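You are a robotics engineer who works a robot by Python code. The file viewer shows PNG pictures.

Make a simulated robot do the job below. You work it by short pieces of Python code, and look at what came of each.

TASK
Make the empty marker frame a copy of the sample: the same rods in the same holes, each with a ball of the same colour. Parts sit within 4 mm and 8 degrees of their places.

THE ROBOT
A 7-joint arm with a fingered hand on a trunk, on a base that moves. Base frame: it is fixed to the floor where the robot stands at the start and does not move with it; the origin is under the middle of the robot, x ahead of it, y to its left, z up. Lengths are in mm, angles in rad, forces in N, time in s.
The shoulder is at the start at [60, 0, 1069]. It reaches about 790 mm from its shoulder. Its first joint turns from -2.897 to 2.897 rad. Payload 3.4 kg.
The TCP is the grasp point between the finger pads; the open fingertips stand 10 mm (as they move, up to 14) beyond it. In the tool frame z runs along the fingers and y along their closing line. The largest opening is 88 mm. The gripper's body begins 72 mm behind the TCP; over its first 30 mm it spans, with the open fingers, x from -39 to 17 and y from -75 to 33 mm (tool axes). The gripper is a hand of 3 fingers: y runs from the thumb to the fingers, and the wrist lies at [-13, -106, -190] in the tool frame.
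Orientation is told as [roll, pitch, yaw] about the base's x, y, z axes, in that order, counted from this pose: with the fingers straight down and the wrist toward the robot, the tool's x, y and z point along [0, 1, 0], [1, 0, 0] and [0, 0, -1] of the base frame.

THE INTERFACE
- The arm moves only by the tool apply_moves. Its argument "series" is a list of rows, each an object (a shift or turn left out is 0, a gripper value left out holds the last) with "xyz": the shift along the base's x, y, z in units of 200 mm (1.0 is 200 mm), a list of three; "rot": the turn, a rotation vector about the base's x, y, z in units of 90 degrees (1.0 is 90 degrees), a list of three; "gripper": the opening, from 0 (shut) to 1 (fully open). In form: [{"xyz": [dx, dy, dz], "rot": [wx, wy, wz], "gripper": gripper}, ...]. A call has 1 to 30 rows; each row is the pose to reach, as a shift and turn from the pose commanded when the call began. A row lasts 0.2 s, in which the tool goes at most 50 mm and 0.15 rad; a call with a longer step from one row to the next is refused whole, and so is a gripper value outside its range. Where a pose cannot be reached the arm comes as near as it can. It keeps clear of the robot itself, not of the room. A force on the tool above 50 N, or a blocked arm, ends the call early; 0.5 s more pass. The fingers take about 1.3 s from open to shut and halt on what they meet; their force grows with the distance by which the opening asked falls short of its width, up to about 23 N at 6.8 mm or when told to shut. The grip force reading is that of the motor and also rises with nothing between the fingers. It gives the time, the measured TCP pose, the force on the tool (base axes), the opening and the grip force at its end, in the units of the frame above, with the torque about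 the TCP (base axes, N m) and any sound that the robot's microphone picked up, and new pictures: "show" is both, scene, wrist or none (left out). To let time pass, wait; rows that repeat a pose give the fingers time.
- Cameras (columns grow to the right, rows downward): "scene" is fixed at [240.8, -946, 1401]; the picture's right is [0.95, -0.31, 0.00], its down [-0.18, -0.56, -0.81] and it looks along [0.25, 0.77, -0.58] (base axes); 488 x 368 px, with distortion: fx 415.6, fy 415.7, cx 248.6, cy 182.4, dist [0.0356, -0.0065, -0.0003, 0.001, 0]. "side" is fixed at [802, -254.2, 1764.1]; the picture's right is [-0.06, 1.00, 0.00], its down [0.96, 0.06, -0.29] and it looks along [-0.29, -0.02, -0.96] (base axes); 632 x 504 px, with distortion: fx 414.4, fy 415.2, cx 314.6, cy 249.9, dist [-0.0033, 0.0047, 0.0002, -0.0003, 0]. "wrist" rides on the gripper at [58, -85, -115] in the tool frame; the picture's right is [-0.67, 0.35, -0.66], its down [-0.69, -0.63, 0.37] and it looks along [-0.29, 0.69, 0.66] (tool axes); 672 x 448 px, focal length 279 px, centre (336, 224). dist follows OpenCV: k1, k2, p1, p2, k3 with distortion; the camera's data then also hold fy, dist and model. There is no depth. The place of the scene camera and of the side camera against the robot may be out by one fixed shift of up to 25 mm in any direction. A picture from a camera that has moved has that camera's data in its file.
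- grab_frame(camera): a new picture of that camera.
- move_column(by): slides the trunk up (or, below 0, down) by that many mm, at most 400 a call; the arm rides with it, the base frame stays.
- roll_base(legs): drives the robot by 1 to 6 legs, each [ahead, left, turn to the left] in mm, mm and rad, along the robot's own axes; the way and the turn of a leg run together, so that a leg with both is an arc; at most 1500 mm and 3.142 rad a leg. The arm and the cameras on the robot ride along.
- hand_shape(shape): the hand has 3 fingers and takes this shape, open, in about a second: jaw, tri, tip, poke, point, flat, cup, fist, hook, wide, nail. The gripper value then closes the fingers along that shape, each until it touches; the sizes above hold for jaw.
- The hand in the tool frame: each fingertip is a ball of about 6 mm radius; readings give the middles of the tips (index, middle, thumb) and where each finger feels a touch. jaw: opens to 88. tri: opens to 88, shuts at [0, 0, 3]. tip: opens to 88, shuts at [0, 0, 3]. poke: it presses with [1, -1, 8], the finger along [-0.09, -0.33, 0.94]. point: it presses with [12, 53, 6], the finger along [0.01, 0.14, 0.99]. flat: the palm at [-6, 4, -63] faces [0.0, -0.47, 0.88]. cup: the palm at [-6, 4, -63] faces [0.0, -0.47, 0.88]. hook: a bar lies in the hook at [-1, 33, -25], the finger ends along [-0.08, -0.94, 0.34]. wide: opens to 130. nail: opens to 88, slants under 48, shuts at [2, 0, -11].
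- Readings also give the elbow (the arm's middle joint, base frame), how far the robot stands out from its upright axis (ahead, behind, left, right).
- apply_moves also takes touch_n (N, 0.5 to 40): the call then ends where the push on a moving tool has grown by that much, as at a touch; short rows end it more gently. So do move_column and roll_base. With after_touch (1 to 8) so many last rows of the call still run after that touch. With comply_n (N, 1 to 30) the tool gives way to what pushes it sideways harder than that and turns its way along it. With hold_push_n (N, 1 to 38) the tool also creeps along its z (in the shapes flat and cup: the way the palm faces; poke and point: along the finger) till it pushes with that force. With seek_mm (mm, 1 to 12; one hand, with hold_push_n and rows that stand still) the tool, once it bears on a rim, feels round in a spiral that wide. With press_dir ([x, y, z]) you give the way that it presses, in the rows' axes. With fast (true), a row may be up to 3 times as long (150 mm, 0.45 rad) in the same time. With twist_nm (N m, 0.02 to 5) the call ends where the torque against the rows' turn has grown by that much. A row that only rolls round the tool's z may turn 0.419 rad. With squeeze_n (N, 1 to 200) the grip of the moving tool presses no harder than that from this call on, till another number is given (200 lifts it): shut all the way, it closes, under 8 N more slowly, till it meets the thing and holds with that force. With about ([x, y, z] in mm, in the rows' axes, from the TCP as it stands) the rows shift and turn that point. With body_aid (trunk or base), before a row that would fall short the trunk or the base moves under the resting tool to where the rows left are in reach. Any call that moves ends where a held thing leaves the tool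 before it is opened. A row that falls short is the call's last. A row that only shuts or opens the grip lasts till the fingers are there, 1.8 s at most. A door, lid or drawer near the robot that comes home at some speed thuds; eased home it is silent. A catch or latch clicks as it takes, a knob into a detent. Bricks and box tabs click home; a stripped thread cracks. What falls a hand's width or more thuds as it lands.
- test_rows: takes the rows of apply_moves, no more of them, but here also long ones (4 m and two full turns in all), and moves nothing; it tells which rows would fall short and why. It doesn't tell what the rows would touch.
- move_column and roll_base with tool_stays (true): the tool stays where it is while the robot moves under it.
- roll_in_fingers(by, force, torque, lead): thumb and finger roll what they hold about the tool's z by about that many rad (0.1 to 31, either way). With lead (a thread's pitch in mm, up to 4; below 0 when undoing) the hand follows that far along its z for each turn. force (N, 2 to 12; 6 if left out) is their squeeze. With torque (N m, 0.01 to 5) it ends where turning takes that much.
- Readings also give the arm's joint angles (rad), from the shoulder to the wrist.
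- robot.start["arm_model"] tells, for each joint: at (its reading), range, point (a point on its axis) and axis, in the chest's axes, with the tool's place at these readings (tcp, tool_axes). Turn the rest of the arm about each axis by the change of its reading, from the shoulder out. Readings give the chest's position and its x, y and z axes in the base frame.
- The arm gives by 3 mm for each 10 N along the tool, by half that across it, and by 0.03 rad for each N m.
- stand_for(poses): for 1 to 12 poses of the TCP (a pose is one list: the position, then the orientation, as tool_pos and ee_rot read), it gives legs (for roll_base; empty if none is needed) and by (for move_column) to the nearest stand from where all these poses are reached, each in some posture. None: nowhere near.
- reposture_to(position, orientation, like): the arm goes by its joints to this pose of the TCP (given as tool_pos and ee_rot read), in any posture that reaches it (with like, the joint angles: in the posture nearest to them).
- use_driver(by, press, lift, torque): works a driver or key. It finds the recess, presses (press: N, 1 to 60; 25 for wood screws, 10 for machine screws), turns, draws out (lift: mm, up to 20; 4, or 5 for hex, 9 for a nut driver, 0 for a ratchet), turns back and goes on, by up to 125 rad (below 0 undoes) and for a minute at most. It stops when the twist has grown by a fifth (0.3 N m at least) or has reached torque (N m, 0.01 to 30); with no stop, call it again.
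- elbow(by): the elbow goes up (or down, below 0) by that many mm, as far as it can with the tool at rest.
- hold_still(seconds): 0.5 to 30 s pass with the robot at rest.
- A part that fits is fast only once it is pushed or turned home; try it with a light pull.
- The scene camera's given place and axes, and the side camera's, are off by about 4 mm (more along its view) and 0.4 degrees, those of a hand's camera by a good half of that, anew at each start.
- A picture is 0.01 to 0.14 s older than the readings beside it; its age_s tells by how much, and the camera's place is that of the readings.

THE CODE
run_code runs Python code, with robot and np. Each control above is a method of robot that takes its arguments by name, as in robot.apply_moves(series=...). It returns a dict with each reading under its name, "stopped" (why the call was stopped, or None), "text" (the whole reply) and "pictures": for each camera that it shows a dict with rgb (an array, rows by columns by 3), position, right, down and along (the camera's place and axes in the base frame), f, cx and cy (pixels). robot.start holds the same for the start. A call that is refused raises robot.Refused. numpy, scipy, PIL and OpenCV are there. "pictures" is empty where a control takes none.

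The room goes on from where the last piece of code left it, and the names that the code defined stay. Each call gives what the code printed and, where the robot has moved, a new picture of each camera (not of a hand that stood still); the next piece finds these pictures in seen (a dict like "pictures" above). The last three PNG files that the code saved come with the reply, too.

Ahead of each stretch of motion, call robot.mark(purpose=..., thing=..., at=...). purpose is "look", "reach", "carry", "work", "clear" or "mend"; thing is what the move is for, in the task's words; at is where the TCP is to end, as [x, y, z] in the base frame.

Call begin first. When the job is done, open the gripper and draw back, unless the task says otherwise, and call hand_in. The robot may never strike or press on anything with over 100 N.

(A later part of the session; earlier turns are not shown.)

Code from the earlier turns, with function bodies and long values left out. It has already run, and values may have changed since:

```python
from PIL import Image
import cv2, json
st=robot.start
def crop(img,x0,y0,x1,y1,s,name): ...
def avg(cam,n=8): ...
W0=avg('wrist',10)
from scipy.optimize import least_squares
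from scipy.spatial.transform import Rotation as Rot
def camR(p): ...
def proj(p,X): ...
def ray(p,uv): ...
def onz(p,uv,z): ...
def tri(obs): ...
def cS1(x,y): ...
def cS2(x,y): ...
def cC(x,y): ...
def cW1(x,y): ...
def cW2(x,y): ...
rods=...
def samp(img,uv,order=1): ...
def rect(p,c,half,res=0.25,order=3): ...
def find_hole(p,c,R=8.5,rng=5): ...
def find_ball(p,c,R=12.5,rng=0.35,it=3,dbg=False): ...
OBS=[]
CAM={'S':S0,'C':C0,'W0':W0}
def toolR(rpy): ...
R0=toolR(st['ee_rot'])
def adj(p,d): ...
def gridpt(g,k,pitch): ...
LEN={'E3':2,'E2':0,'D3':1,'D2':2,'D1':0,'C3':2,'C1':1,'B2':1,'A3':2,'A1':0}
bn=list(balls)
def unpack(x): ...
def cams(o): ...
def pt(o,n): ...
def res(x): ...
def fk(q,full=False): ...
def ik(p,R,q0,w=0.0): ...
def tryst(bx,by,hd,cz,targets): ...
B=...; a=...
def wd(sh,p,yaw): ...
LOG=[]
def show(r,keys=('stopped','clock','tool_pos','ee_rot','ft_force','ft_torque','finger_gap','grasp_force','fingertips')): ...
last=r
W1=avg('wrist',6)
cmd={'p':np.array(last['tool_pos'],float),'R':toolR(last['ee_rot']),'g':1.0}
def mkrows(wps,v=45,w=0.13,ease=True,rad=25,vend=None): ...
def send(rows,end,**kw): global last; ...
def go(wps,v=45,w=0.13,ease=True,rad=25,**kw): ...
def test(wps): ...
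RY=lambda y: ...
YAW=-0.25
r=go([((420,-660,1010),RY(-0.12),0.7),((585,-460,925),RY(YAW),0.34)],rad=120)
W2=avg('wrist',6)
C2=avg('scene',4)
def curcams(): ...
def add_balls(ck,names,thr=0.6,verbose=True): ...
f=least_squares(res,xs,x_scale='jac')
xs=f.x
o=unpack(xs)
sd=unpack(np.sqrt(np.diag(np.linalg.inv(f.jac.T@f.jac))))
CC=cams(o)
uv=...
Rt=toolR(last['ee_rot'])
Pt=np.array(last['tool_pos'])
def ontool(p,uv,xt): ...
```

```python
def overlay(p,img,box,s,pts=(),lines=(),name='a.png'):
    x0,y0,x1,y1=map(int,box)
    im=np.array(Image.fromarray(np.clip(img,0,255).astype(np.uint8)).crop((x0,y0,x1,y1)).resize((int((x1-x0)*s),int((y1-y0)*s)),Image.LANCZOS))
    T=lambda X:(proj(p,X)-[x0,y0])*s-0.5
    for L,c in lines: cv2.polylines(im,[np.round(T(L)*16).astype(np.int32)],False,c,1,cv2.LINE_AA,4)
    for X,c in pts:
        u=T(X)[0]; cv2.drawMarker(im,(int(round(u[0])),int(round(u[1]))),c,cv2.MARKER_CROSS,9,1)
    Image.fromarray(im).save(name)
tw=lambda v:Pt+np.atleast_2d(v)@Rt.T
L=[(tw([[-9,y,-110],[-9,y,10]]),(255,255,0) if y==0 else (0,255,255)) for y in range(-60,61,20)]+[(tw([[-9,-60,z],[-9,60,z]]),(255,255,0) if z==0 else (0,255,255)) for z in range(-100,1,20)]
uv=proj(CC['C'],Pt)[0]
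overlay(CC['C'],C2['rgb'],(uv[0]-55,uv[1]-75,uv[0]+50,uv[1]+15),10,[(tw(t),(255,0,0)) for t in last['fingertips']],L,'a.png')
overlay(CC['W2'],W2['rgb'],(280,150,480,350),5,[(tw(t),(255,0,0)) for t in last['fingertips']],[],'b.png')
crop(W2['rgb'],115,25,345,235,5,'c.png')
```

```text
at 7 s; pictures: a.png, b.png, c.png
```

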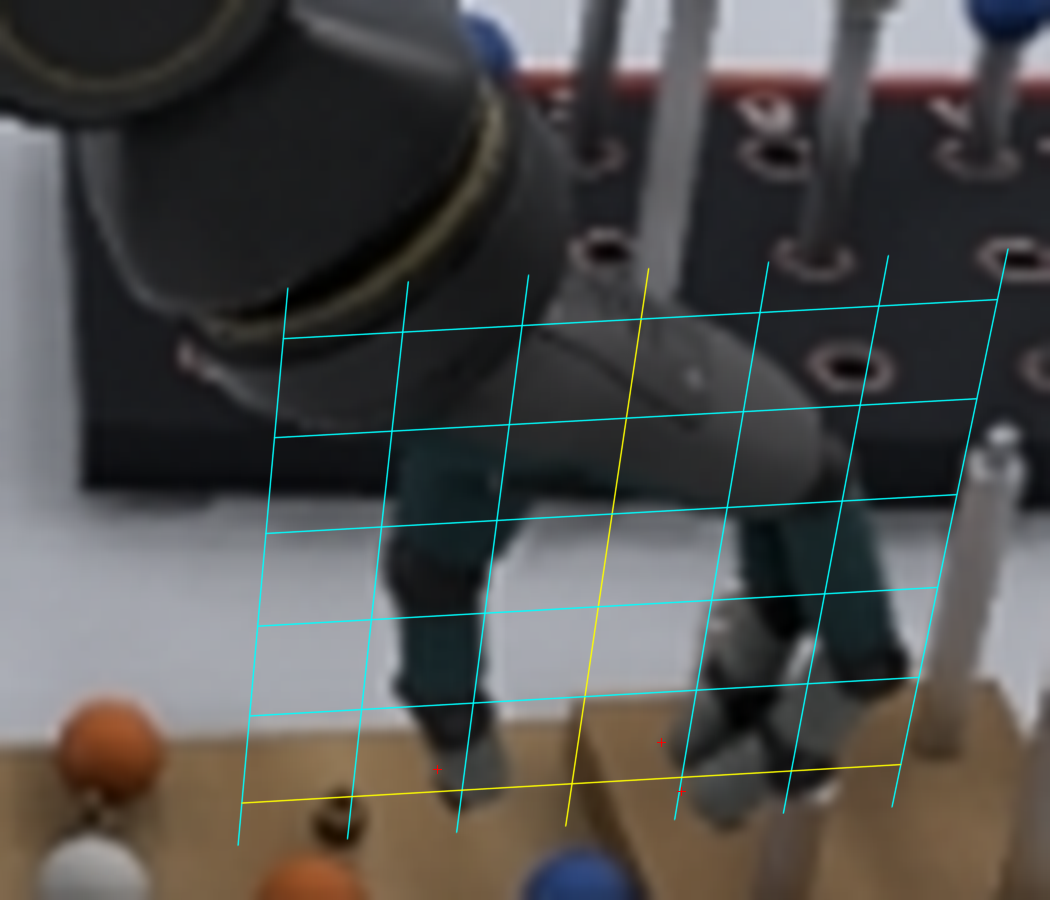

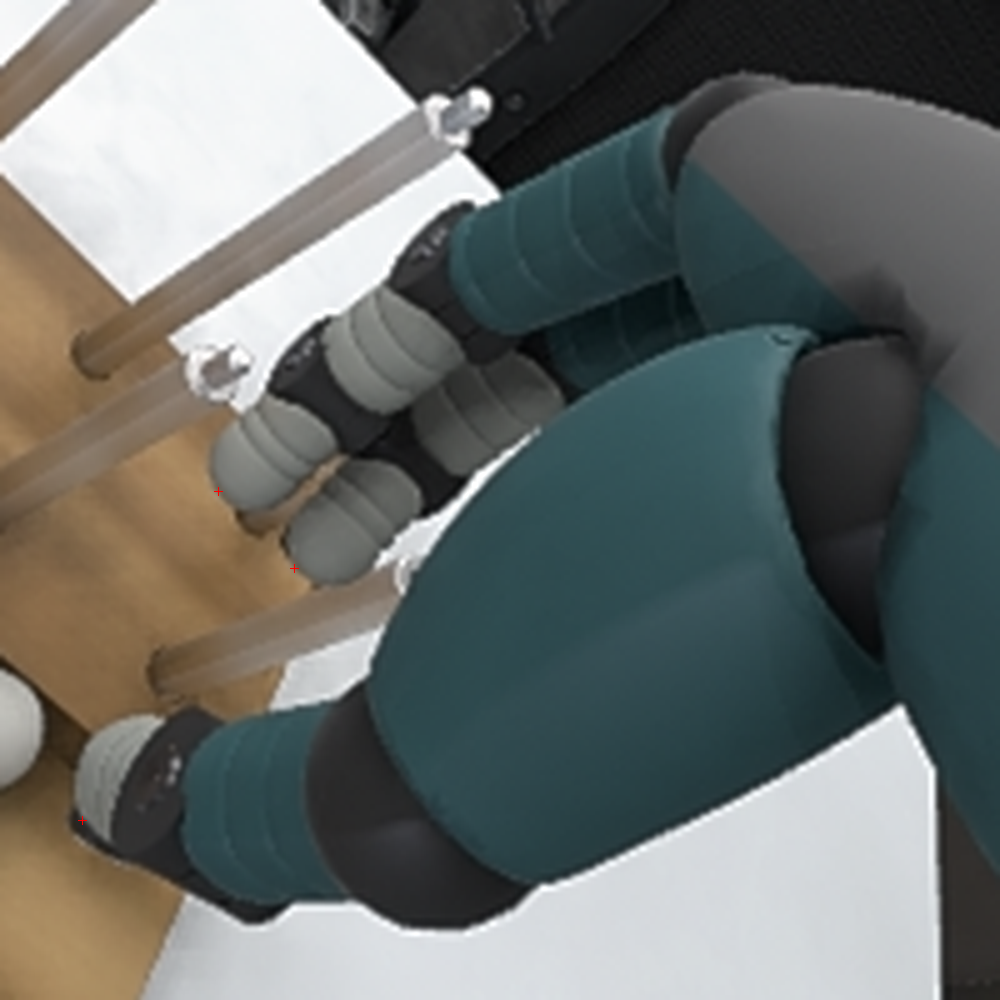

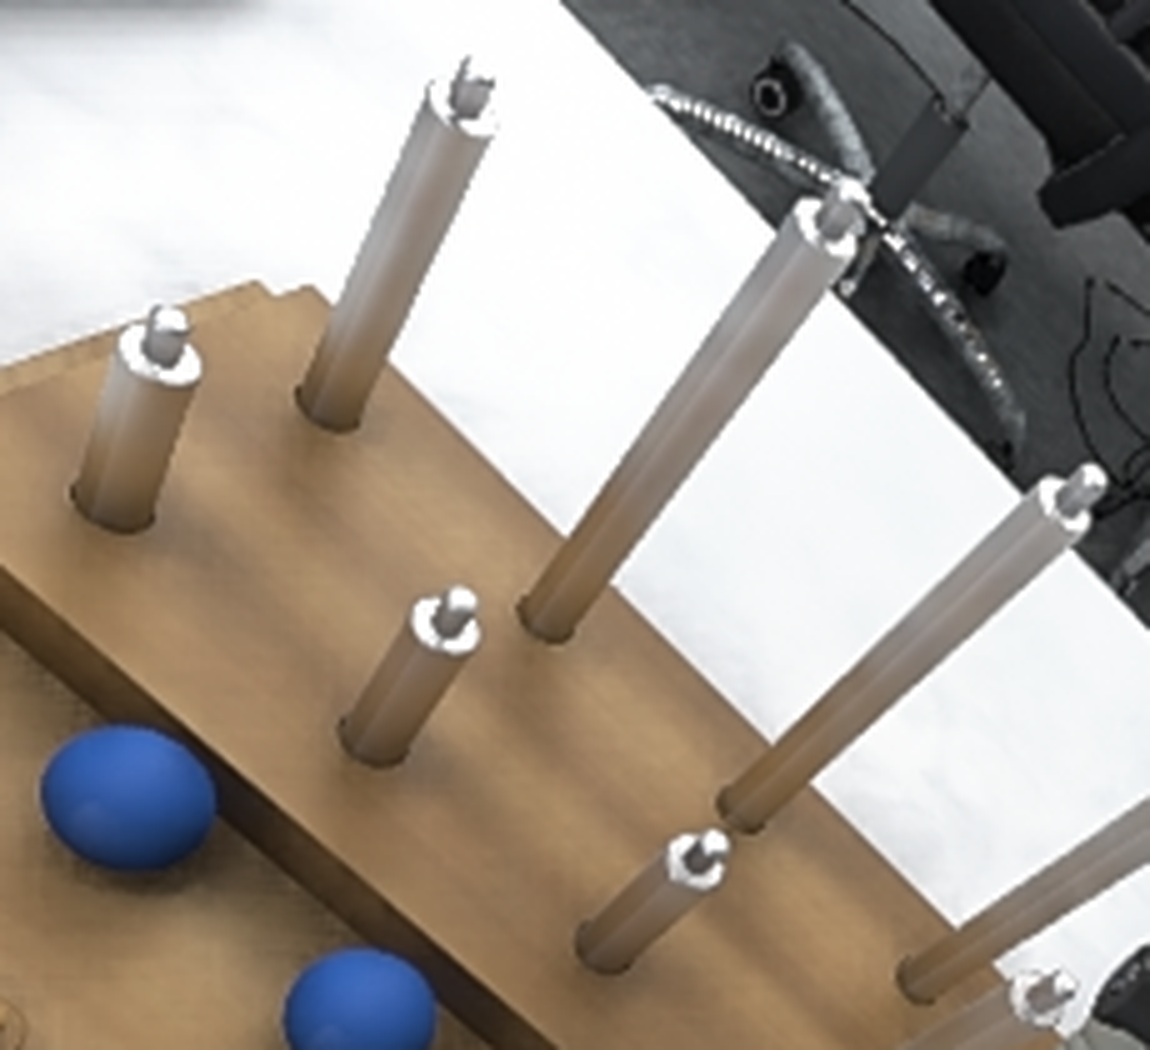

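```python
def circ3(p,X,R,n=48):
    d=X-p['position']; D=np.linalg.norm(d); d/=D; a=np.arcsin(R/D)
    e1=np.cross(d,[0.3,0.5,0.1]); e1/=np.linalg.norm(e1); e2=np.cross(d,e1); th=np.linspace(0,2*np.pi,n)
    return p['position']+D*(np.cos(a)*d+np.sin(a)*(np.cos(th)[:,None]*e1+np.sin(th)[:,None]*e2))
tips0=[R0@np.array(t)+st['tool_pos'] for t in st['fingertips']]
overlay(W0,W0['rgb'],(325,185,395,245),12,[(t,(255,0,0)) for t in tips0],[(circ3(W0,t,6),(255,0,0)) for t in tips0],'a.png')
overlay(W0,W0['rgb'],(250,325,320,395),12,[(t,(255,0,0)) for t in tips0],[(circ3(W0,t,6),(255,0,0)) for t in tips0],'b.png')
tips2=[tw(t)[0] for t in last['fingertips']]
overlay(W2,W2['rgb'],(280,215,380,335),9,[(t,(255,0,0)) for t in tips2],[(circ3(W2,t,6),(255,0,0)) for t in tips2],'c.png')
print(Rt.T@(W2['position']-Pt), camR(W2)@Rt)
```

```text
[  58.526  -84.113 -117.381] [[-0.669  0.349 -0.656]
 [-0.686 -0.629  0.365]
 [-0.285  0.695  0.66 ]]
at 7 s; pictures: a.png, b.png, c.png
```

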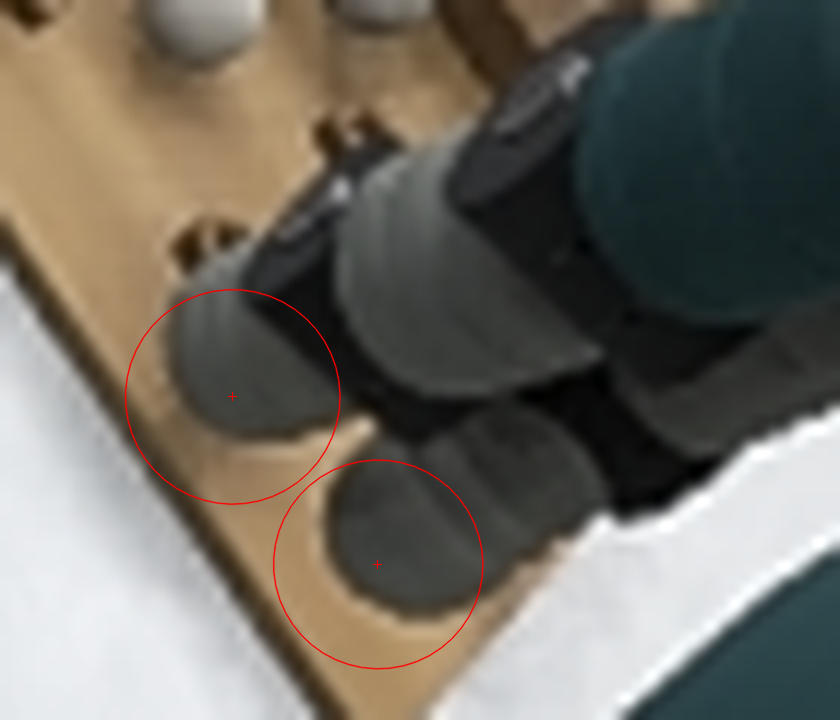

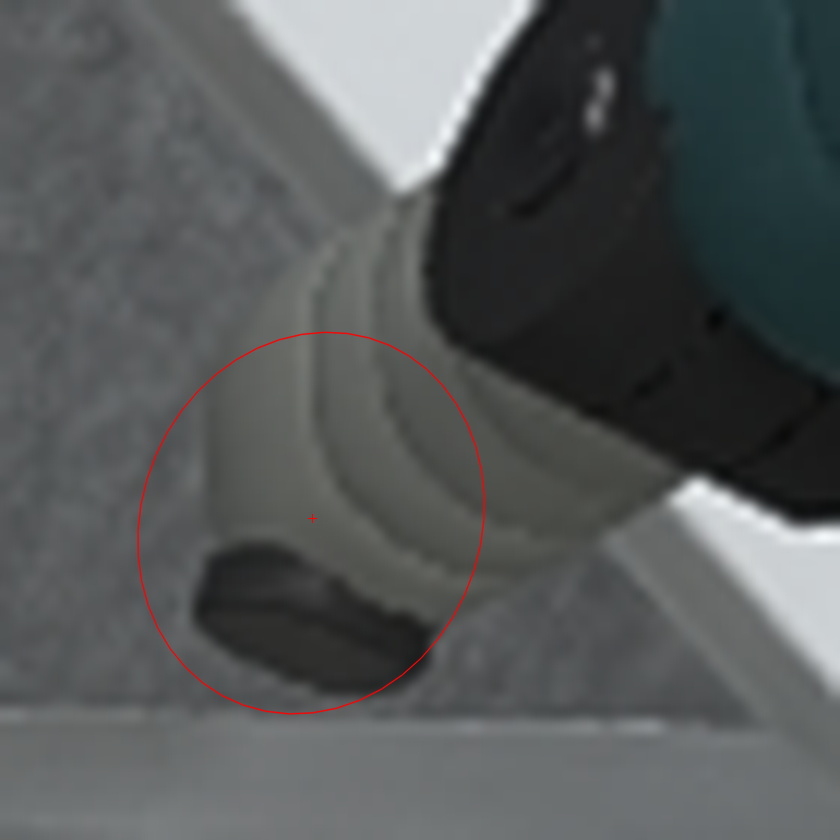

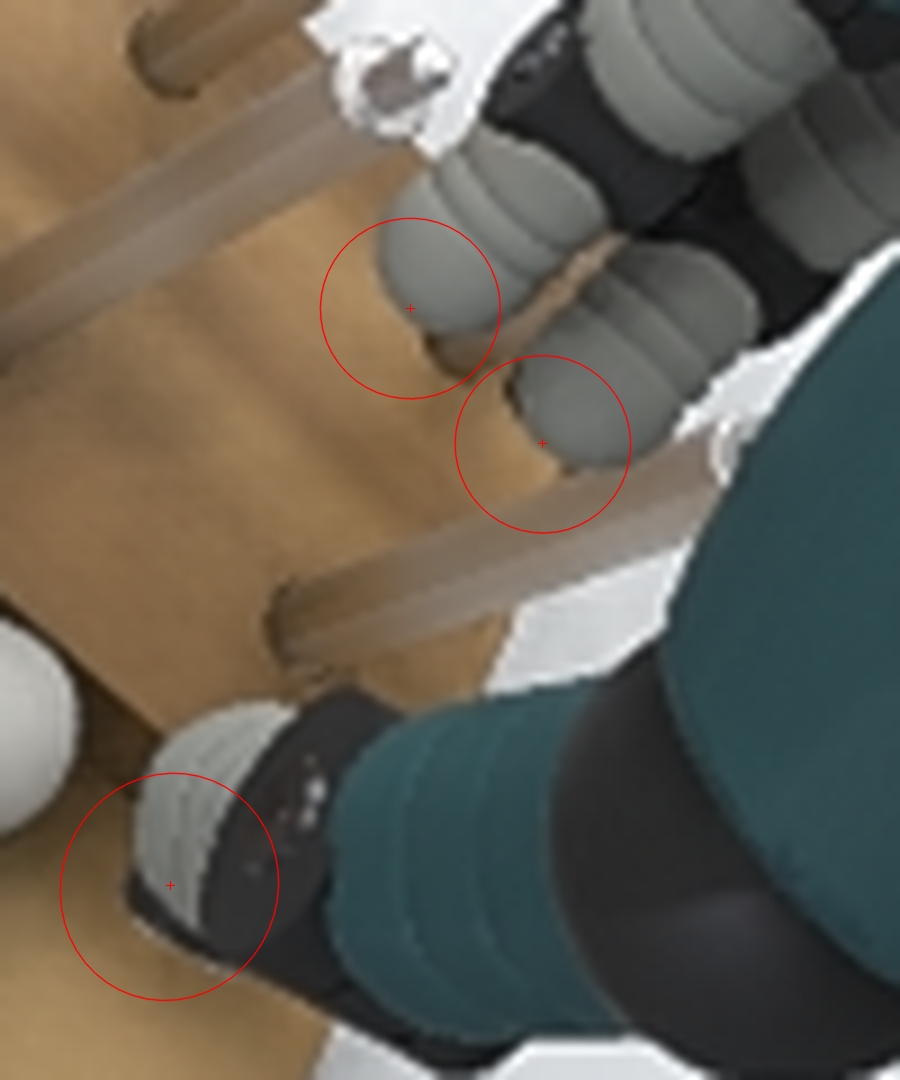

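```python
print(last['pictures']['wrist']['position'],W2['position'],seen['wrist']['position'], robot.grab_frame(camera='wrist')['pictures']['wrist']['position'])
print(camR(last['pictures']['wrist'])@camR(W2).T)
print(W1['position'], R0.T@(W1['position']-[205.5,-774.2,1059.8]))
print(st['pictures']['wrist']['position'],W0['position'])
print(repr(last['tool_pos']),repr(last['ee_rot']))
ca=np.array(last['chest axes']).T
a,B=fk(np.array(last['joint angles'])); print(ca@a+last['chest position'], Rot.from_matrix(ca@B@toolR([0,0,0]).T).as_euler('xyz'))
print(robot.test_rows(series=[{'xyz':[0,0,0]}])['text'])
```

```text
Traceback (most recent call last):
  File "code15", line 2, in <module>
    print(last['pictures']['wrist']['position'],W2['position'],seen['wrist']['position'], robot.grab_frame(camera='wrist')['pictures']['wrist']['position'])
          ~~~~~~~~~~~~~~~~^^^^^^^^^
KeyError: 'wrist'
at 7 s; pictures: none, as the robot has not moved
```

```python
print(W2['position'],seen['wrist']['position'], robot.grab_frame(camera='wrist')['pictures']['wrist']['position'])
print(W1['position'], R0.T@(W1['position']-[205.5,-774.2,1059.8]))
print(st['pictures']['wrist']['position'],W0['position'])
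print(repr(last['tool_pos']),repr(last['ee_rot']))
ca=np.array(last['chest axes']).T
a,B=fk(np.array(last['joint angles'])); print(ca@a+last['chest position'], Rot.from_matrix(ca@B@toolR([0,0,0]).T).as_euler('xyz'))
print(robot.test_rows(series=[{'xyz':[0,0,0]}])['text'])
print(tips2)
```

```text
[ 516.6 -383.1 1041.1] [ 516.6 -383.1 1041.1] [ 516.6 -383.1 1041.1]
[ 119.4 -717.4 1175.1] [  56.628  -86.098 -115.386]
[  38.2 -284.  1176.1] [  38.2 -284.  1176.1]
[584.7, -460.4, 924.2] [-0.001, -0.005, -0.243]
[ 585.186 -459.643  925.716] [-0.001 -0.003 -0.242]
every row is in reach
fingertips at the last pose, as now bent (base frame): [[608.0, -461.0, 922.0], [604.0, -475.0, 922.0], [565.0, -455.0, 922.0]]
[array([ 605.694, -460.971,  921.398]), array([ 602.204, -474.221,  921.111]), array([ 563.505, -454.531,  921.089])]
at 7 s; pictures: scene, wrist, side
```

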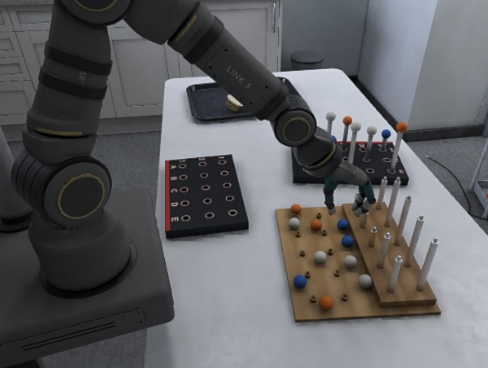

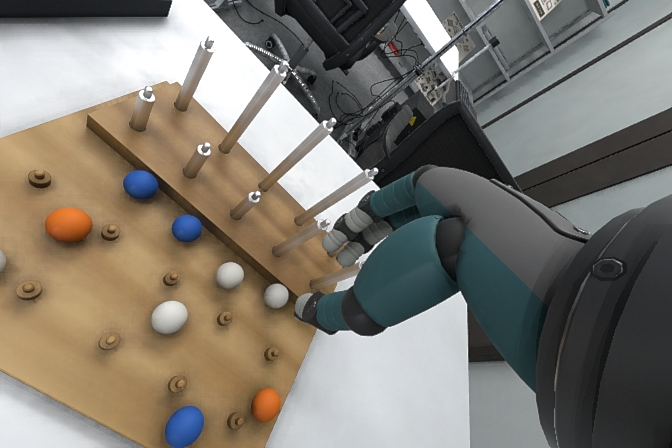

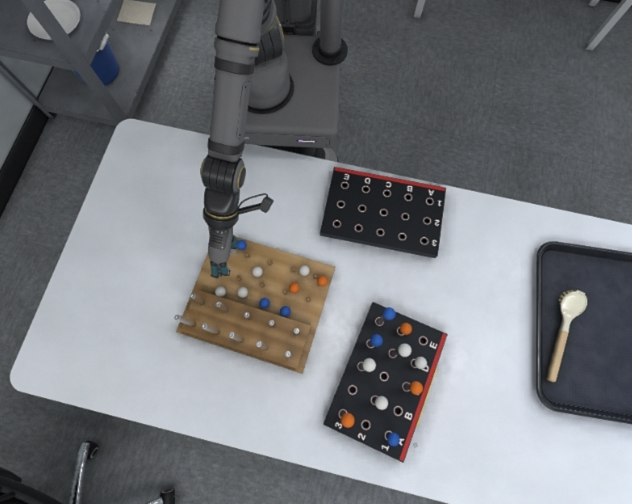

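```python
MG_p=np.array([58.0,-85.1,-115.9]); MG_R=(camR(W0)@R0+camR(W2)@Rt+camR(W1)@R0)/3
U,_,Vt=np.linalg.svd(MG_R); MG_R=U@Vt   # rows: cam axes in tool frame
VIEW={}  # key -> dict(img,p,R, tips)
def regview(k,img,r):
    Rc=camR(img).T@MG_R  # tool R from camera reading
    Rr=toolR(r['ee_rot'])
    R=Rot.from_matrix([Rc,Rr]).mean().as_matrix()
    p=0.5*(np.array(r['tool_pos'])+img['position']-R@MG_p)
    VIEW[k]={'img':img,'p':p,'R':R,'tips':np.array(r['fingertips']),'d':np.zeros(6)}
regview('W0',W0,st); regview('W1',W1,{'tool_pos':[205.5,-774.2,1059.8],'ee_rot':[0,-0.001,-0.001],'fingertips':st['fingertips']}); regview('W2',W2,last)
PAR={'sh':o['sh'].copy(),'S':o['S'].copy(),'C':o['C'].copy(),'M':np.zeros(6),'g':o['g'].copy(),'pitch':o['pitch'].copy(),'gs':o['gs'].copy(),'dl':np.array([40.]),'bz':np.array([771.]),'b':o['b'].ravel().copy(),
     'rz':np.array([777.,817.,825.]),'r':np.zeros(20),'vW0':np.zeros(6),'vW1':np.zeros(6),'vW2':np.zeros(6)}
rn=list(rods); RL={'n1':0,'n2':0,'n3':0,'n4':1,'n5':1,'f1':1,'f2':2,'f3':2,'f4':2,'f5':2}
PAR['r']=np.array([tri([(CC['S'],rods[k][0]),(CC['C'],rods[k][1])])[0][:2] for k in rn]).ravel()
def mount(P):
    return MG_p+MG_R.T@P['M'][:3], Rot.from_rotvec(P['M'][3:]).as_matrix()@MG_R
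def wcam(img,p,R,P=None):
    mp,mR=mount(P or PAR); q=dict(img); q['position']=p+R@mp; q['right'],q['down'],q['along']=mR@R.T; return q
def vpose(k,P=None):
    P=P or PAR; d=P['v'+k]; V=VIEW[k]; return V['p']+d[:3],Rot.from_rotvec(d[3:]).as_matrix()@V['R']
def cam(k,P=None):
    P=P or PAR
    if k in('S','C'):
        q=adj(CAM[k],P[k]); q['position']=q['position']+P['sh']; return q
    return wcam(VIEW[k]['img'],*vpose(k,P),P)
def PT_(n,P=None):
    P=P or PAR
    if isinstance(n,tuple):
        p,R=vpose(n[1],P); return p+R@np.array(n[2])
    if n[0]=='h': return gridpt(P['g'],n[1:],P['pitch'])
    if n[0]=='s': return gridpt(P['gs'],n[1:],P['pitch'])+[0,0,P['dl'][0]*LEN[n[1:]]]
    if n[0]=='R':
        k=n[2:]; i=rn.index(k); z={'f':P['rz'][0],'s':P['rz'][1]+40*RL[k],'t':P['rz'][2]+40*RL[k]}[n[1]]
        return np.r_[P['r'][2*i:2*i+2],z]
    i=bn.index(n); return np.r_[P['b'][2*i:2*i+2],P['bz'][0]]
def solve(verbose=True,free=None):
    keys=list(PAR) if free is None else free; sz=[len(PAR[k]) for k in keys]; ix=np.r_[0,np.cumsum(sz)]
    def un(x):
        P=dict(PAR); P.update({k:x[ix[i]:ix[i+1]] for i,k in enumerate(keys)}); return P
    by={}
    for ck,n,uv,s in OBS: by.setdefault(ck,[]).append((n,uv,s))
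    def rs(x):
        P=un(x); r=[]; cache={}
        for ck,l in by.items():
            for n,_,_ in l:
                if n not in cache: cache[n]=PT_(n,P)
            r.append(((proj(cam(ck,P),[cache[n] for n,_,_ in l])-[u for _,u,_ in l])/np.array([s for _,_,s in l])[:,None]).ravel())
        r.append(P['sh']/12)
        for k in 'SC': r.append(P[k]/[2.5,2.5,5,0.005,0.005,0.005])
        r.append(P['M']/[1.5,1.5,2.5,0.003,0.003,0.003])
        for k in VIEW: r.append(P['v'+k]/([2,2,0.7,0.0015,0.0015,0.003] if k=='W0' else [0.7]*3+[0.0015]*3))
        return np.concatenate(r)
    f=least_squares(rs,np.concatenate([PAR[k] for k in keys]),x_scale='jac',loss='soft_l1',f_scale=2)
    PAR.update(un(f.x)); sd=un(np.sqrt(np.diag(np.linalg.pinv(f.jac.T@f.jac))))
    if verbose:
        for k in keys: print(k,PAR[k],'+-',sd[k] if len(PAR[k])<7 else '')
    print('rms',np.sqrt(np.mean(f.fun**2)))
c5=lambda x,y:np.array([115+x/5,25+y/5])
for k,(s_,f_,t_) in {'n1':((159,356),(114,503),(169,322)),'n2':((446,625),(374,741),(460,600)),'n3':((697,861),(604,948),(713,843)),'f1':((463,108),(330,408),(477,75)),'f2':((826,230),(546,620),(852,193)),'f3':((1061,508),(741,810),(1091,478))}.items():
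    OBS+=[('W2','Rs'+k,c5(*s_),0.5),('W2','Rf'+k,c5(*f_),0.8),('W2','Rt'+k,c5(*t_),0.7)]
for k,(s_,c_) in rods.items(): OBS+=[('S','Rt'+k,s_,0.6),('C','Rt'+k,c_,0.5)]
solve()
```

```text
sh [  6.337 -18.281   6.121] +- [2.834 2.985 3.402]
S [-0.093  0.048  1.051  0.001 -0.004 -0.002] +- [2.196 2.12  2.969 0.002 0.002 0.002]
C [ 0.444 -0.177 -2.674 -0.002  0.009 -0.007] +- [2.077 2.211 3.051 0.001 0.002 0.001]
M [-0.159  0.282 -0.502  0.002  0.    -0.003] +- [1.483 1.47  2.409 0.002 0.001 0.002]
g [ 398.768 -113.917  778.258   -0.149] +- [2.191 2.093 2.112 0.002]
pitch [55.036 55.996] +- [0.147 0.136]
gs [ 801.609 -110.051  829.994   -1.933] +- [2.259 2.178 2.145 0.002]
dl [40.11] +- [0.199]
bz [772.689] +- [2.095]
b [ 585.88  -262.155  562.062 -307.761  606.693 -329.959  665.021 -347.814  647.984 -399.354  571.525 -423.743  625.214 -454.356  626.423 -508.868  505.089
 -470.565  530.611 -532.673] +- 
rz [778.4   820.402 828.076] +- [2.222 2.1   2.092]
r [ 714.484 -315.004  700.084 -373.214  685.482 -431.445  670.695 -488.568  655.701 -546.905  768.109 -328.57   753.538 -386.755  738.174 -444.788  723.811
 -502.642  708.648 -561.104] +- 
vW0 [-0.048 -0.423 -0.302  0.     0.     0.   ] +- [1.148 1.074 0.604 0.001 0.001 0.002]
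vW1 [ 0.194 -0.159  0.434  0.    -0.001 -0.   ] +- [0.66  0.651 0.683 0.001 0.001 0.001]
vW2 [-0.209  0.264 -0.141 -0.     0.001 -0.001] +- [0.66  0.654 0.581 0.001 0.002 0.001]
rms 0.529906255150049
at 7 s; pictures: none, as the robot has not moved
```

```python
Pt,Rt=vpose('W2'); print(Pt)
tips2=[tw(t)[0] for t in last['fingertips']]
pc=cam('C'); uv=proj(pc,Pt)[0]
L=[(tw([[-9,y,-110],[-9,y,10]]),(255,255,0) if y==0 else (0,255,255)) for y in range(-60,61,20)]+[(tw([[-9,-60,z],[-9,60,z]]),(255,255,0) if z==0 else (0,255,255)) for z in range(-100,1,20)]
overlay(pc,C2['rgb'],(uv[0]-45,uv[1]-55,uv[0]+45,uv[1]+15),12,[(t,(255,0,0)) for t in tips2],L+[(circ3(pc,t,6),(255,0,0)) for t in tips2],'a.png')
S2=avg('side',4); ps=cam('S'); uv=proj(ps,Pt)[0]
overlay(ps,S2['rgb'],(uv[0]-35,uv[1]-75,uv[0]+60,uv[1]+25),10,[(t,(255,0,0)) for t in tips2],[(circ3(ps,t,6),(255,0,0)) for t in tips2],'b.png')
def rodlines(p,A,B,r,col=(255,0,0)):
    A=np.array(A,float);B=np.array(B,float); d=(B-A)/np.linalg.norm(B-A)
    v=p['position']-A; v-=d*(v@d); D=np.linalg.norm(v); v/=D; n=np.cross(d,v); c=r/D; s=np.sqrt(1-c*c)
    th=np.linspace(0,2*np.pi,33); ring=r*(np.cos(th)[:,None]*v+np.sin(th)[:,None]*n)
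    return [(np.array([A,B])+r*(c*v+sg*s*n),col) for sg in(1,-1)]+[(A+ring,col),(B+ring,col)]
pw=cam('W2'); L=[]
for k in rn: L+=rodlines(pw,PT_('Rf'+k),PT_('Rs'+k),6)+rodlines(pw,PT_('Rs'+k),PT_('Rt'+k),2.5,(0,0,255))
overlay(pw,W2['rgb'],(120,30,300,190),7,[],L,'c.png')
```

```text
[ 584.982 -460.032  924.796]
at 7 s; pictures: a.png, b.png, c.png
```

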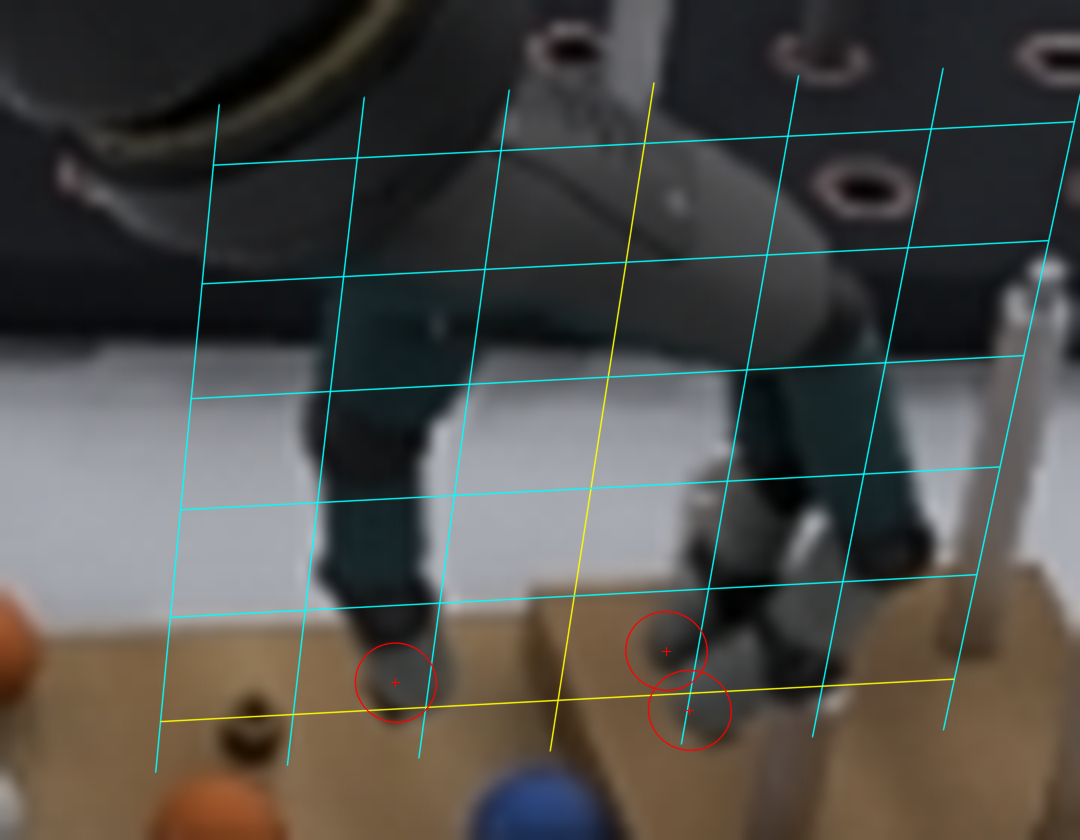

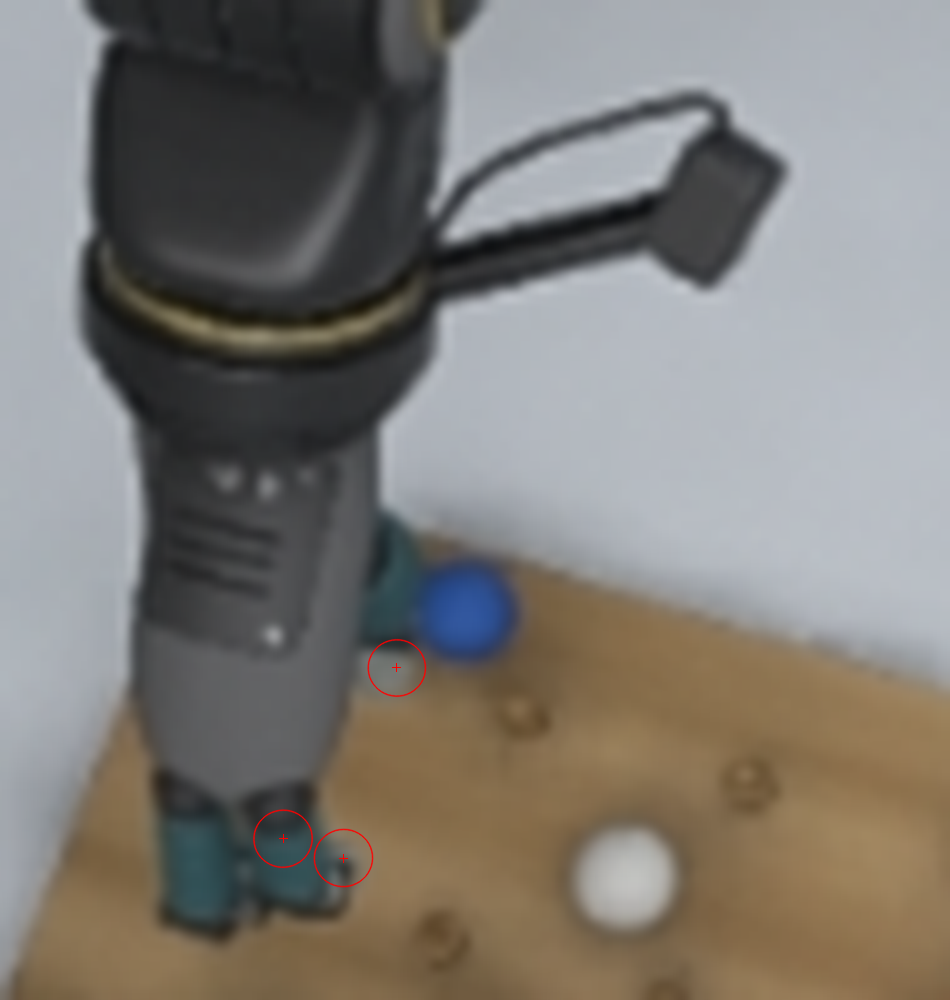

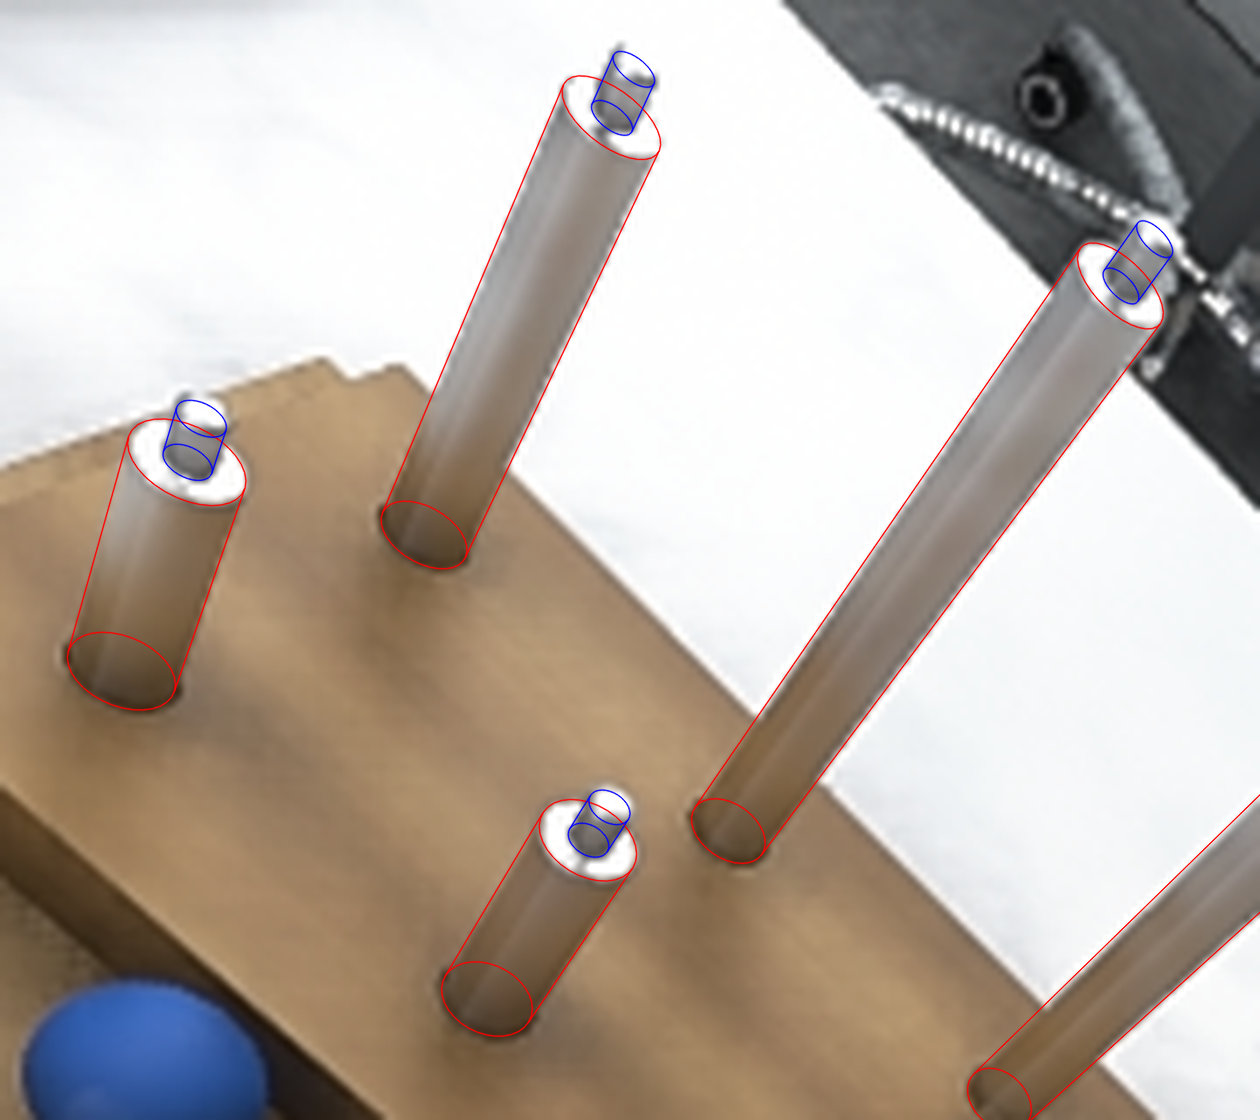

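```python
uvc=proj(pc,Pt)[0]; oc=np.array([int(uvc[0]-45),int(uvc[1]-55)]); uvs=proj(ps,Pt)[0]; os_=np.array([int(uvs[0]-35),int(uvs[1]-75)])
t2=[tuple(t) for t in last['fingertips']]; t0=[tuple(t) for t in st['fingertips']]
OBS+=[('C',('T','W2',t2[2]),oc+np.array([413,680])/12,0.6),('C',('T','W2',t2[1]),oc+np.array([713,708])/12,0.6),('C',('T','W2',t2[0]),oc+np.array([675,640])/12,0.8),
      ('S',('T','W2',t2[2]),os_+np.array([384,668])/10,0.6),
      ('W2',('T','W2',t2[0]),np.array([280,215])+np.array([455,258])/9,2.0),('W2',('T','W2',t2[1]),np.array([280,215])+np.array([595,390])/9,2.0)]
solve()
print(mount(PAR))
def handspheres(gap):
    yf=gap/2+6
    ch=[[(4.6,yf,3,6),(5,yf+10,-6,7),(5,yf+15,-25,8),(5,25,-65,9)],
        [(-9.2,yf,3,6),(-10,yf+12,-5,7),(-13,yf+21,-23,8),(-15,28,-65,9)],
        [(0.6,-yf-1.5,3,6.5),(0,-yf-6,-10,9),(2,-yf-7,-40,11),(0,-28,-70,15)],
        [(4,20,-73,13),(0,-30,-92,22)],[(-12,20,-73,13),(-14,-30,-92,22)],
        [(-13,-45,-110,36),(-13,-106,-190,45)],[(20,-70,-135,10),(62,-92,-122,25)]]
    return np.concatenate([np.linspace(a,b,6) for c in ch for a,b in zip(c[:-1],c[1:])])
STOCK=set(rn); LOOSE=set(bn); PLACED={}; CAPPED={}
def obstacles(skip=()):
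    O=[]
    for k in STOCK:
        if k not in skip: O.append((k,PT_('Rf'+k),PT_('Rs'+k)+[0,0,2],6))
    for k in LOOSE:
        if k not in skip: O.append((k,PT_(k),PT_(k),12.5))
    for h in PLACED:
        if h in skip: continue
        b=PT_('h'+h); s=b+[0,0,42+40*LEN[h]]; O.append((h,b,s+[0,0,2],6))
        if h in CAPPED: O.append((h+'ball',s+[0,0,10],s+[0,0,10],12.5))
    for h in LEN:
        c=PT_('s'+h); O.append(('s'+h,np.r_[c[:2],778],c,12.5))
    for k in PEGS: O.append((k,PEGS[k],PEGS[k]+[0,0,3],6))
    return O
PEGS={}
def clearance(p,R,gap,skip=(),held=None):
    H=handspheres(gap)
    if held is not None: H=np.r_[H,held]
    X=np.array(p)+H[:,:3]@R.T; out=[]
    for k,a,b,r in obstacles(skip):
        ab=b-a; t=np.clip(((X-a)@ab)/max(ab@ab,1e-9),0,1); out.append((round(float((np.linalg.norm(X-a-t[:,None]*ab,axis=1)-r-H[:,3]).min()),1),k))
    return sorted(out)
def pathclear(rows,skip=(),held=None):
    best={}; prev=(np.zeros(3),np.zeros(3),cmd['g'])
    for rw in rows:
        cur=(np.array(rw['xyz'])*200,np.array(rw['rot'])*np.pi/2,rw['gripper'])
        for t in (0.25,0.5,0.75,1):
            d,w,g=[a+(b-a)*t for a,b in zip(prev,cur)]
            for c,k in clearance(cmd['p']+d,Rot.from_rotvec(w).as_matrix()@cmd['R'],max(g*88,9),skip,held)[:4]: best[k]=min(best.get(k,999),c)
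        prev=cur
    return sorted((c,k) for k,c in best.items())[:4]
ROD_T=np.array([-2.3,0.2,3.0])
for k in ('n1','n2','n3','n4','n5'):
    for y in (-0.25,-0.6,-0.75,-0.9):
        R=RY(y); p=PT_('Rs'+k)-[0,0,12]-R@ROD_T; print(k,y,clearance(p,R,26,skip=[k])[:3])
R=RY(-0.8); pg=PT_('Rsn1')-[0,0,12]-R@ROD_T; print(pg)
test([(pg+[-30,-20,60],R,None),(pg+[0,0,40],R,None),(pg,R,None),(pg+[0,0,50],R,None),((361,5,860),RY(-0.25),None)])
```

```text
sh [  4.716 -16.937   4.777] +- [2.25  2.546 2.863]
S [ 0.005  0.183  0.85   0.001 -0.004 -0.002] +- [2.193 2.114 2.96  0.002 0.002 0.002]
C [ 0.273 -0.047 -2.999 -0.002  0.009 -0.007] +- [2.066 2.204 3.052 0.001 0.002 0.001]
M [-2.172  1.379 -1.269  0.002  0.001 -0.003] +- [0.723 0.654 0.867 0.002 0.001 0.002]
g [ 396.976 -112.582  776.847   -0.148] +- [1.184 1.295 1.092 0.002]
pitch [55.05  56.016] +- [0.146 0.134]
gs [ 799.957 -108.676  828.575   -1.933] +- [1.373 1.384 1.135 0.002]
dl [40.121] +- [0.199]
bz [771.253] +- [1.046]
b [ 584.151 -260.847  560.327 -306.468  604.973 -328.649  663.33  -346.514  646.283 -398.083  569.787 -422.496  623.501 -453.115  624.709 -507.651  503.316
 -469.356  528.856 -531.486] +- 
rz [776.966 819.028 826.684] +- [1.27  1.068 1.03 ]
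r [ 712.82  -313.696  698.403 -371.942  683.787 -430.199  669.006 -487.318  654.002 -545.68   766.478 -327.277  751.903 -385.506  736.514 -443.562  722.151
 -501.385  706.979 -559.871] +- 
vW0 [ 0.049 -0.091 -0.312 -0.    -0.     0.   ] +- [1.136 1.043 0.604 0.001 0.001 0.002]
vW1 [ 0.225 -0.108  0.467  0.001 -0.001 -0.   ] +- [0.66  0.643 0.688 0.001 0.001 0.001]
vW2 [-0.248  0.167 -0.155  0.     0.001 -0.   ] +- [0.658 0.637 0.581 0.001 0.001 0.001]
rms 0.5388136431494229
(array([  58.865,  -87.608, -114.809]), array([[-0.671,  0.349, -0.654],
       [-0.685, -0.63 ,  0.366],
       [-0.284,  0.694,  0.661]]))
n1 -0.25 [(4.9, 'f1'), (37.7, 'f2'), (43.0, 'b1')]
n1 -0.6 [(7.6, 'f1'), (28.3, 'f2'), (35.8, 'n2')]
n1 -0.75 [(10.3, 'f1'), (26.7, 'f2'), (30.2, 'n2')]
n1 -0.9 [(14.2, 'f1'), (24.6, 'n2'), (26.9, 'f2')]
n2 -0.25 [(4.8, 'f2'), (23.8, 'b1'), (37.5, 'f3')]
n2 -0.6 [(7.5, 'f2'), (23.4, 'b1'), (27.9, 'f3')]
n2 -0.75 [(10.1, 'f2'), (23.9, 'b1'), (26.1, 'f3')]
n2 -0.9 [(14.1, 'f2'), (24.7, 'n3'), (25.0, 'b1')]
n3 -0.25 [(4.2, 'f3'), (27.8, 'b2'), (34.2, 'n4')]
n3 -0.6 [(6.7, 'f3'), (26.7, 'b2'), (27.5, 'f4')]
n3 -0.75 [(9.4, 'f3'), (25.2, 'n4'), (25.8, 'f4')]
n3 -0.9 [(13.4, 'f3'), (20.7, 'n4'), (26.0, 'f4')]
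n4 -0.25 [(4.3, 'f4'), (38.4, 'f5'), (41.8, 'f3')]
n4 -0.6 [(7.2, 'f4'), (28.7, 'f5'), (36.3, 'n5')]
n4 -0.75 [(9.7, 'f4'), (26.9, 'f5'), (30.7, 'n5')]
n4 -0.9 [(13.6, 'f4'), (25.1, 'n5'), (26.9, 'f5')]
n5 -0.25 [(4.1, 'f5'), (42.6, 'f4'), (44.5, 'n4')]
n5 -0.6 [(7.0, 'f5'), (39.0, 'n4'), (53.2, 'f4')]
n5 -0.75 [(9.5, 'f5'), (35.2, 'n4'), (56.8, 'f4')]
n5 -0.9 [(13.4, 'f5'), (31.5, 'n4'), (58.9, 'f4')]
[ 714.331 -311.95   810.028]
every row is in reach
fingertips at the last pose, as now bent (base frame): [[384.0, 4.0, 857.0], [380.0, -10.0, 857.0], [341.0, 10.0, 857.0]]
at 7 s; pictures: scene, wrist, side
```

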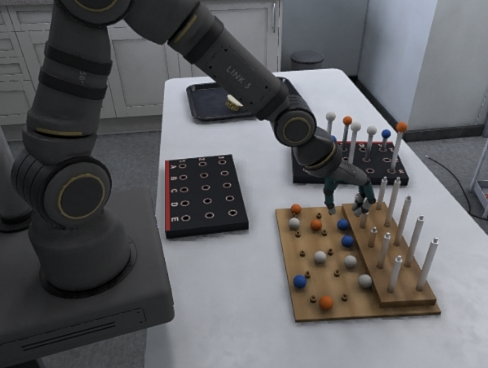

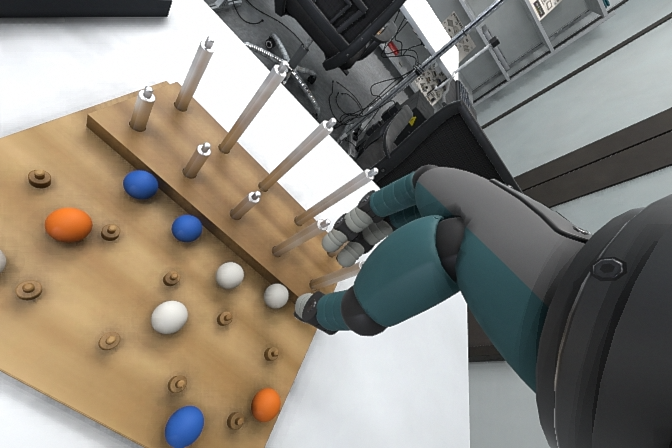

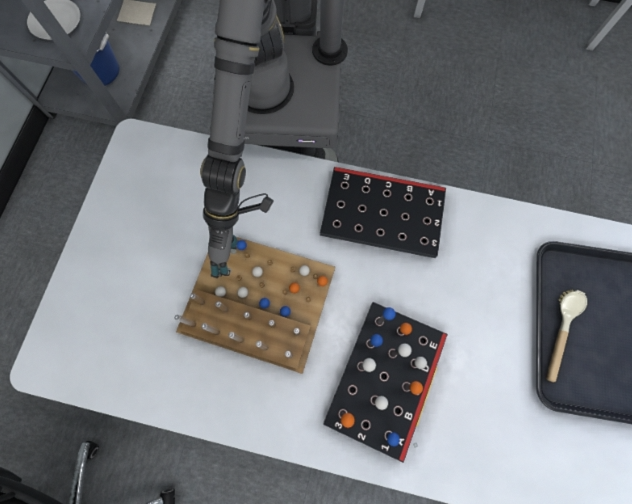

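```python
YP=-0.8
rows,end=mkrows([(pg+[-22,-8,62],RY(YP),0.3),(pg+[0,0,30],None,None)],v=40,rad=25)
print(len(rows),pathclear(rows))
r=send(rows,end); show(r,None)
nv=[3]
def snap(n=4):
    k='W%d'%nv[0]; nv[0]+=1; img=avg('wrist',n); CAM[k]=img; regview(k,img,last); PAR['v'+k]=np.zeros(6); VIEW[k]['cmd']=(cmd['p'].copy(),cmd['R'].copy()); return k
k=snap(); print(k,VIEW[k]['p']-cmd['p'])
pw=cam(k); L=[]
for q in rn: L+=rodlines(pw,PT_('Rf'+q),PT_('Rs'+q),6)+rodlines(pw,PT_('Rs'+q),PT_('Rt'+q),2.5,(0,0,255))
for q in bn: L.append((circ3(pw,PT_(q),12.5),(0,255,0)))
overlay(pw,CAM[k]['rgb'],(100,50,560,448),3,[],L,'a.png')
```

```text
8 [(11.7, 'f1'), (13.8, 'n1'), (26.4, 'f2'), (35.6, 'n2')]
clock: 9.0 | tool_pos: [714.9, -313.3, 840.0] | ee_rot: [0.004, -0.002, -0.799] | ft_force: [0.6, 0.3, -0.1] | ft_torque: [0.01, -0.04, 0.01] | finger_gap: 25.8 | grasp_force: 0.0 | shape: jaw | fingertips: [[4.9, 18.7, 2.6], [-8.6, 18.9, 3.3], [-0.2, -19.8, 2.5]] | joint angles: [-0.829, 1.279, -0.946, 1.082, 0.372, 0.796, 1.1] | elbow: [334.6, -263.9, 1125.7] | joints allow a turn about the tool's z of: [0.349, -2.094] | trunk travel left (down, up): [-542.0, 48.0] | robot x, y, heading: [82.8, -432.3, 0.001] | stands out: [672.0, 248.0, 266.0, 266.0] | chest position: [80.2, -431.3, 1069.1] | chest axes: [[1.0, 0.0013, -0.0001], [-0.0013, 1.0, -0.001], [0.0001, 0.001, 1.0]]
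W3 [ 0.775 -0.937  0.083]
at 9 s; pictures: scene, wrist, side, a.png
```

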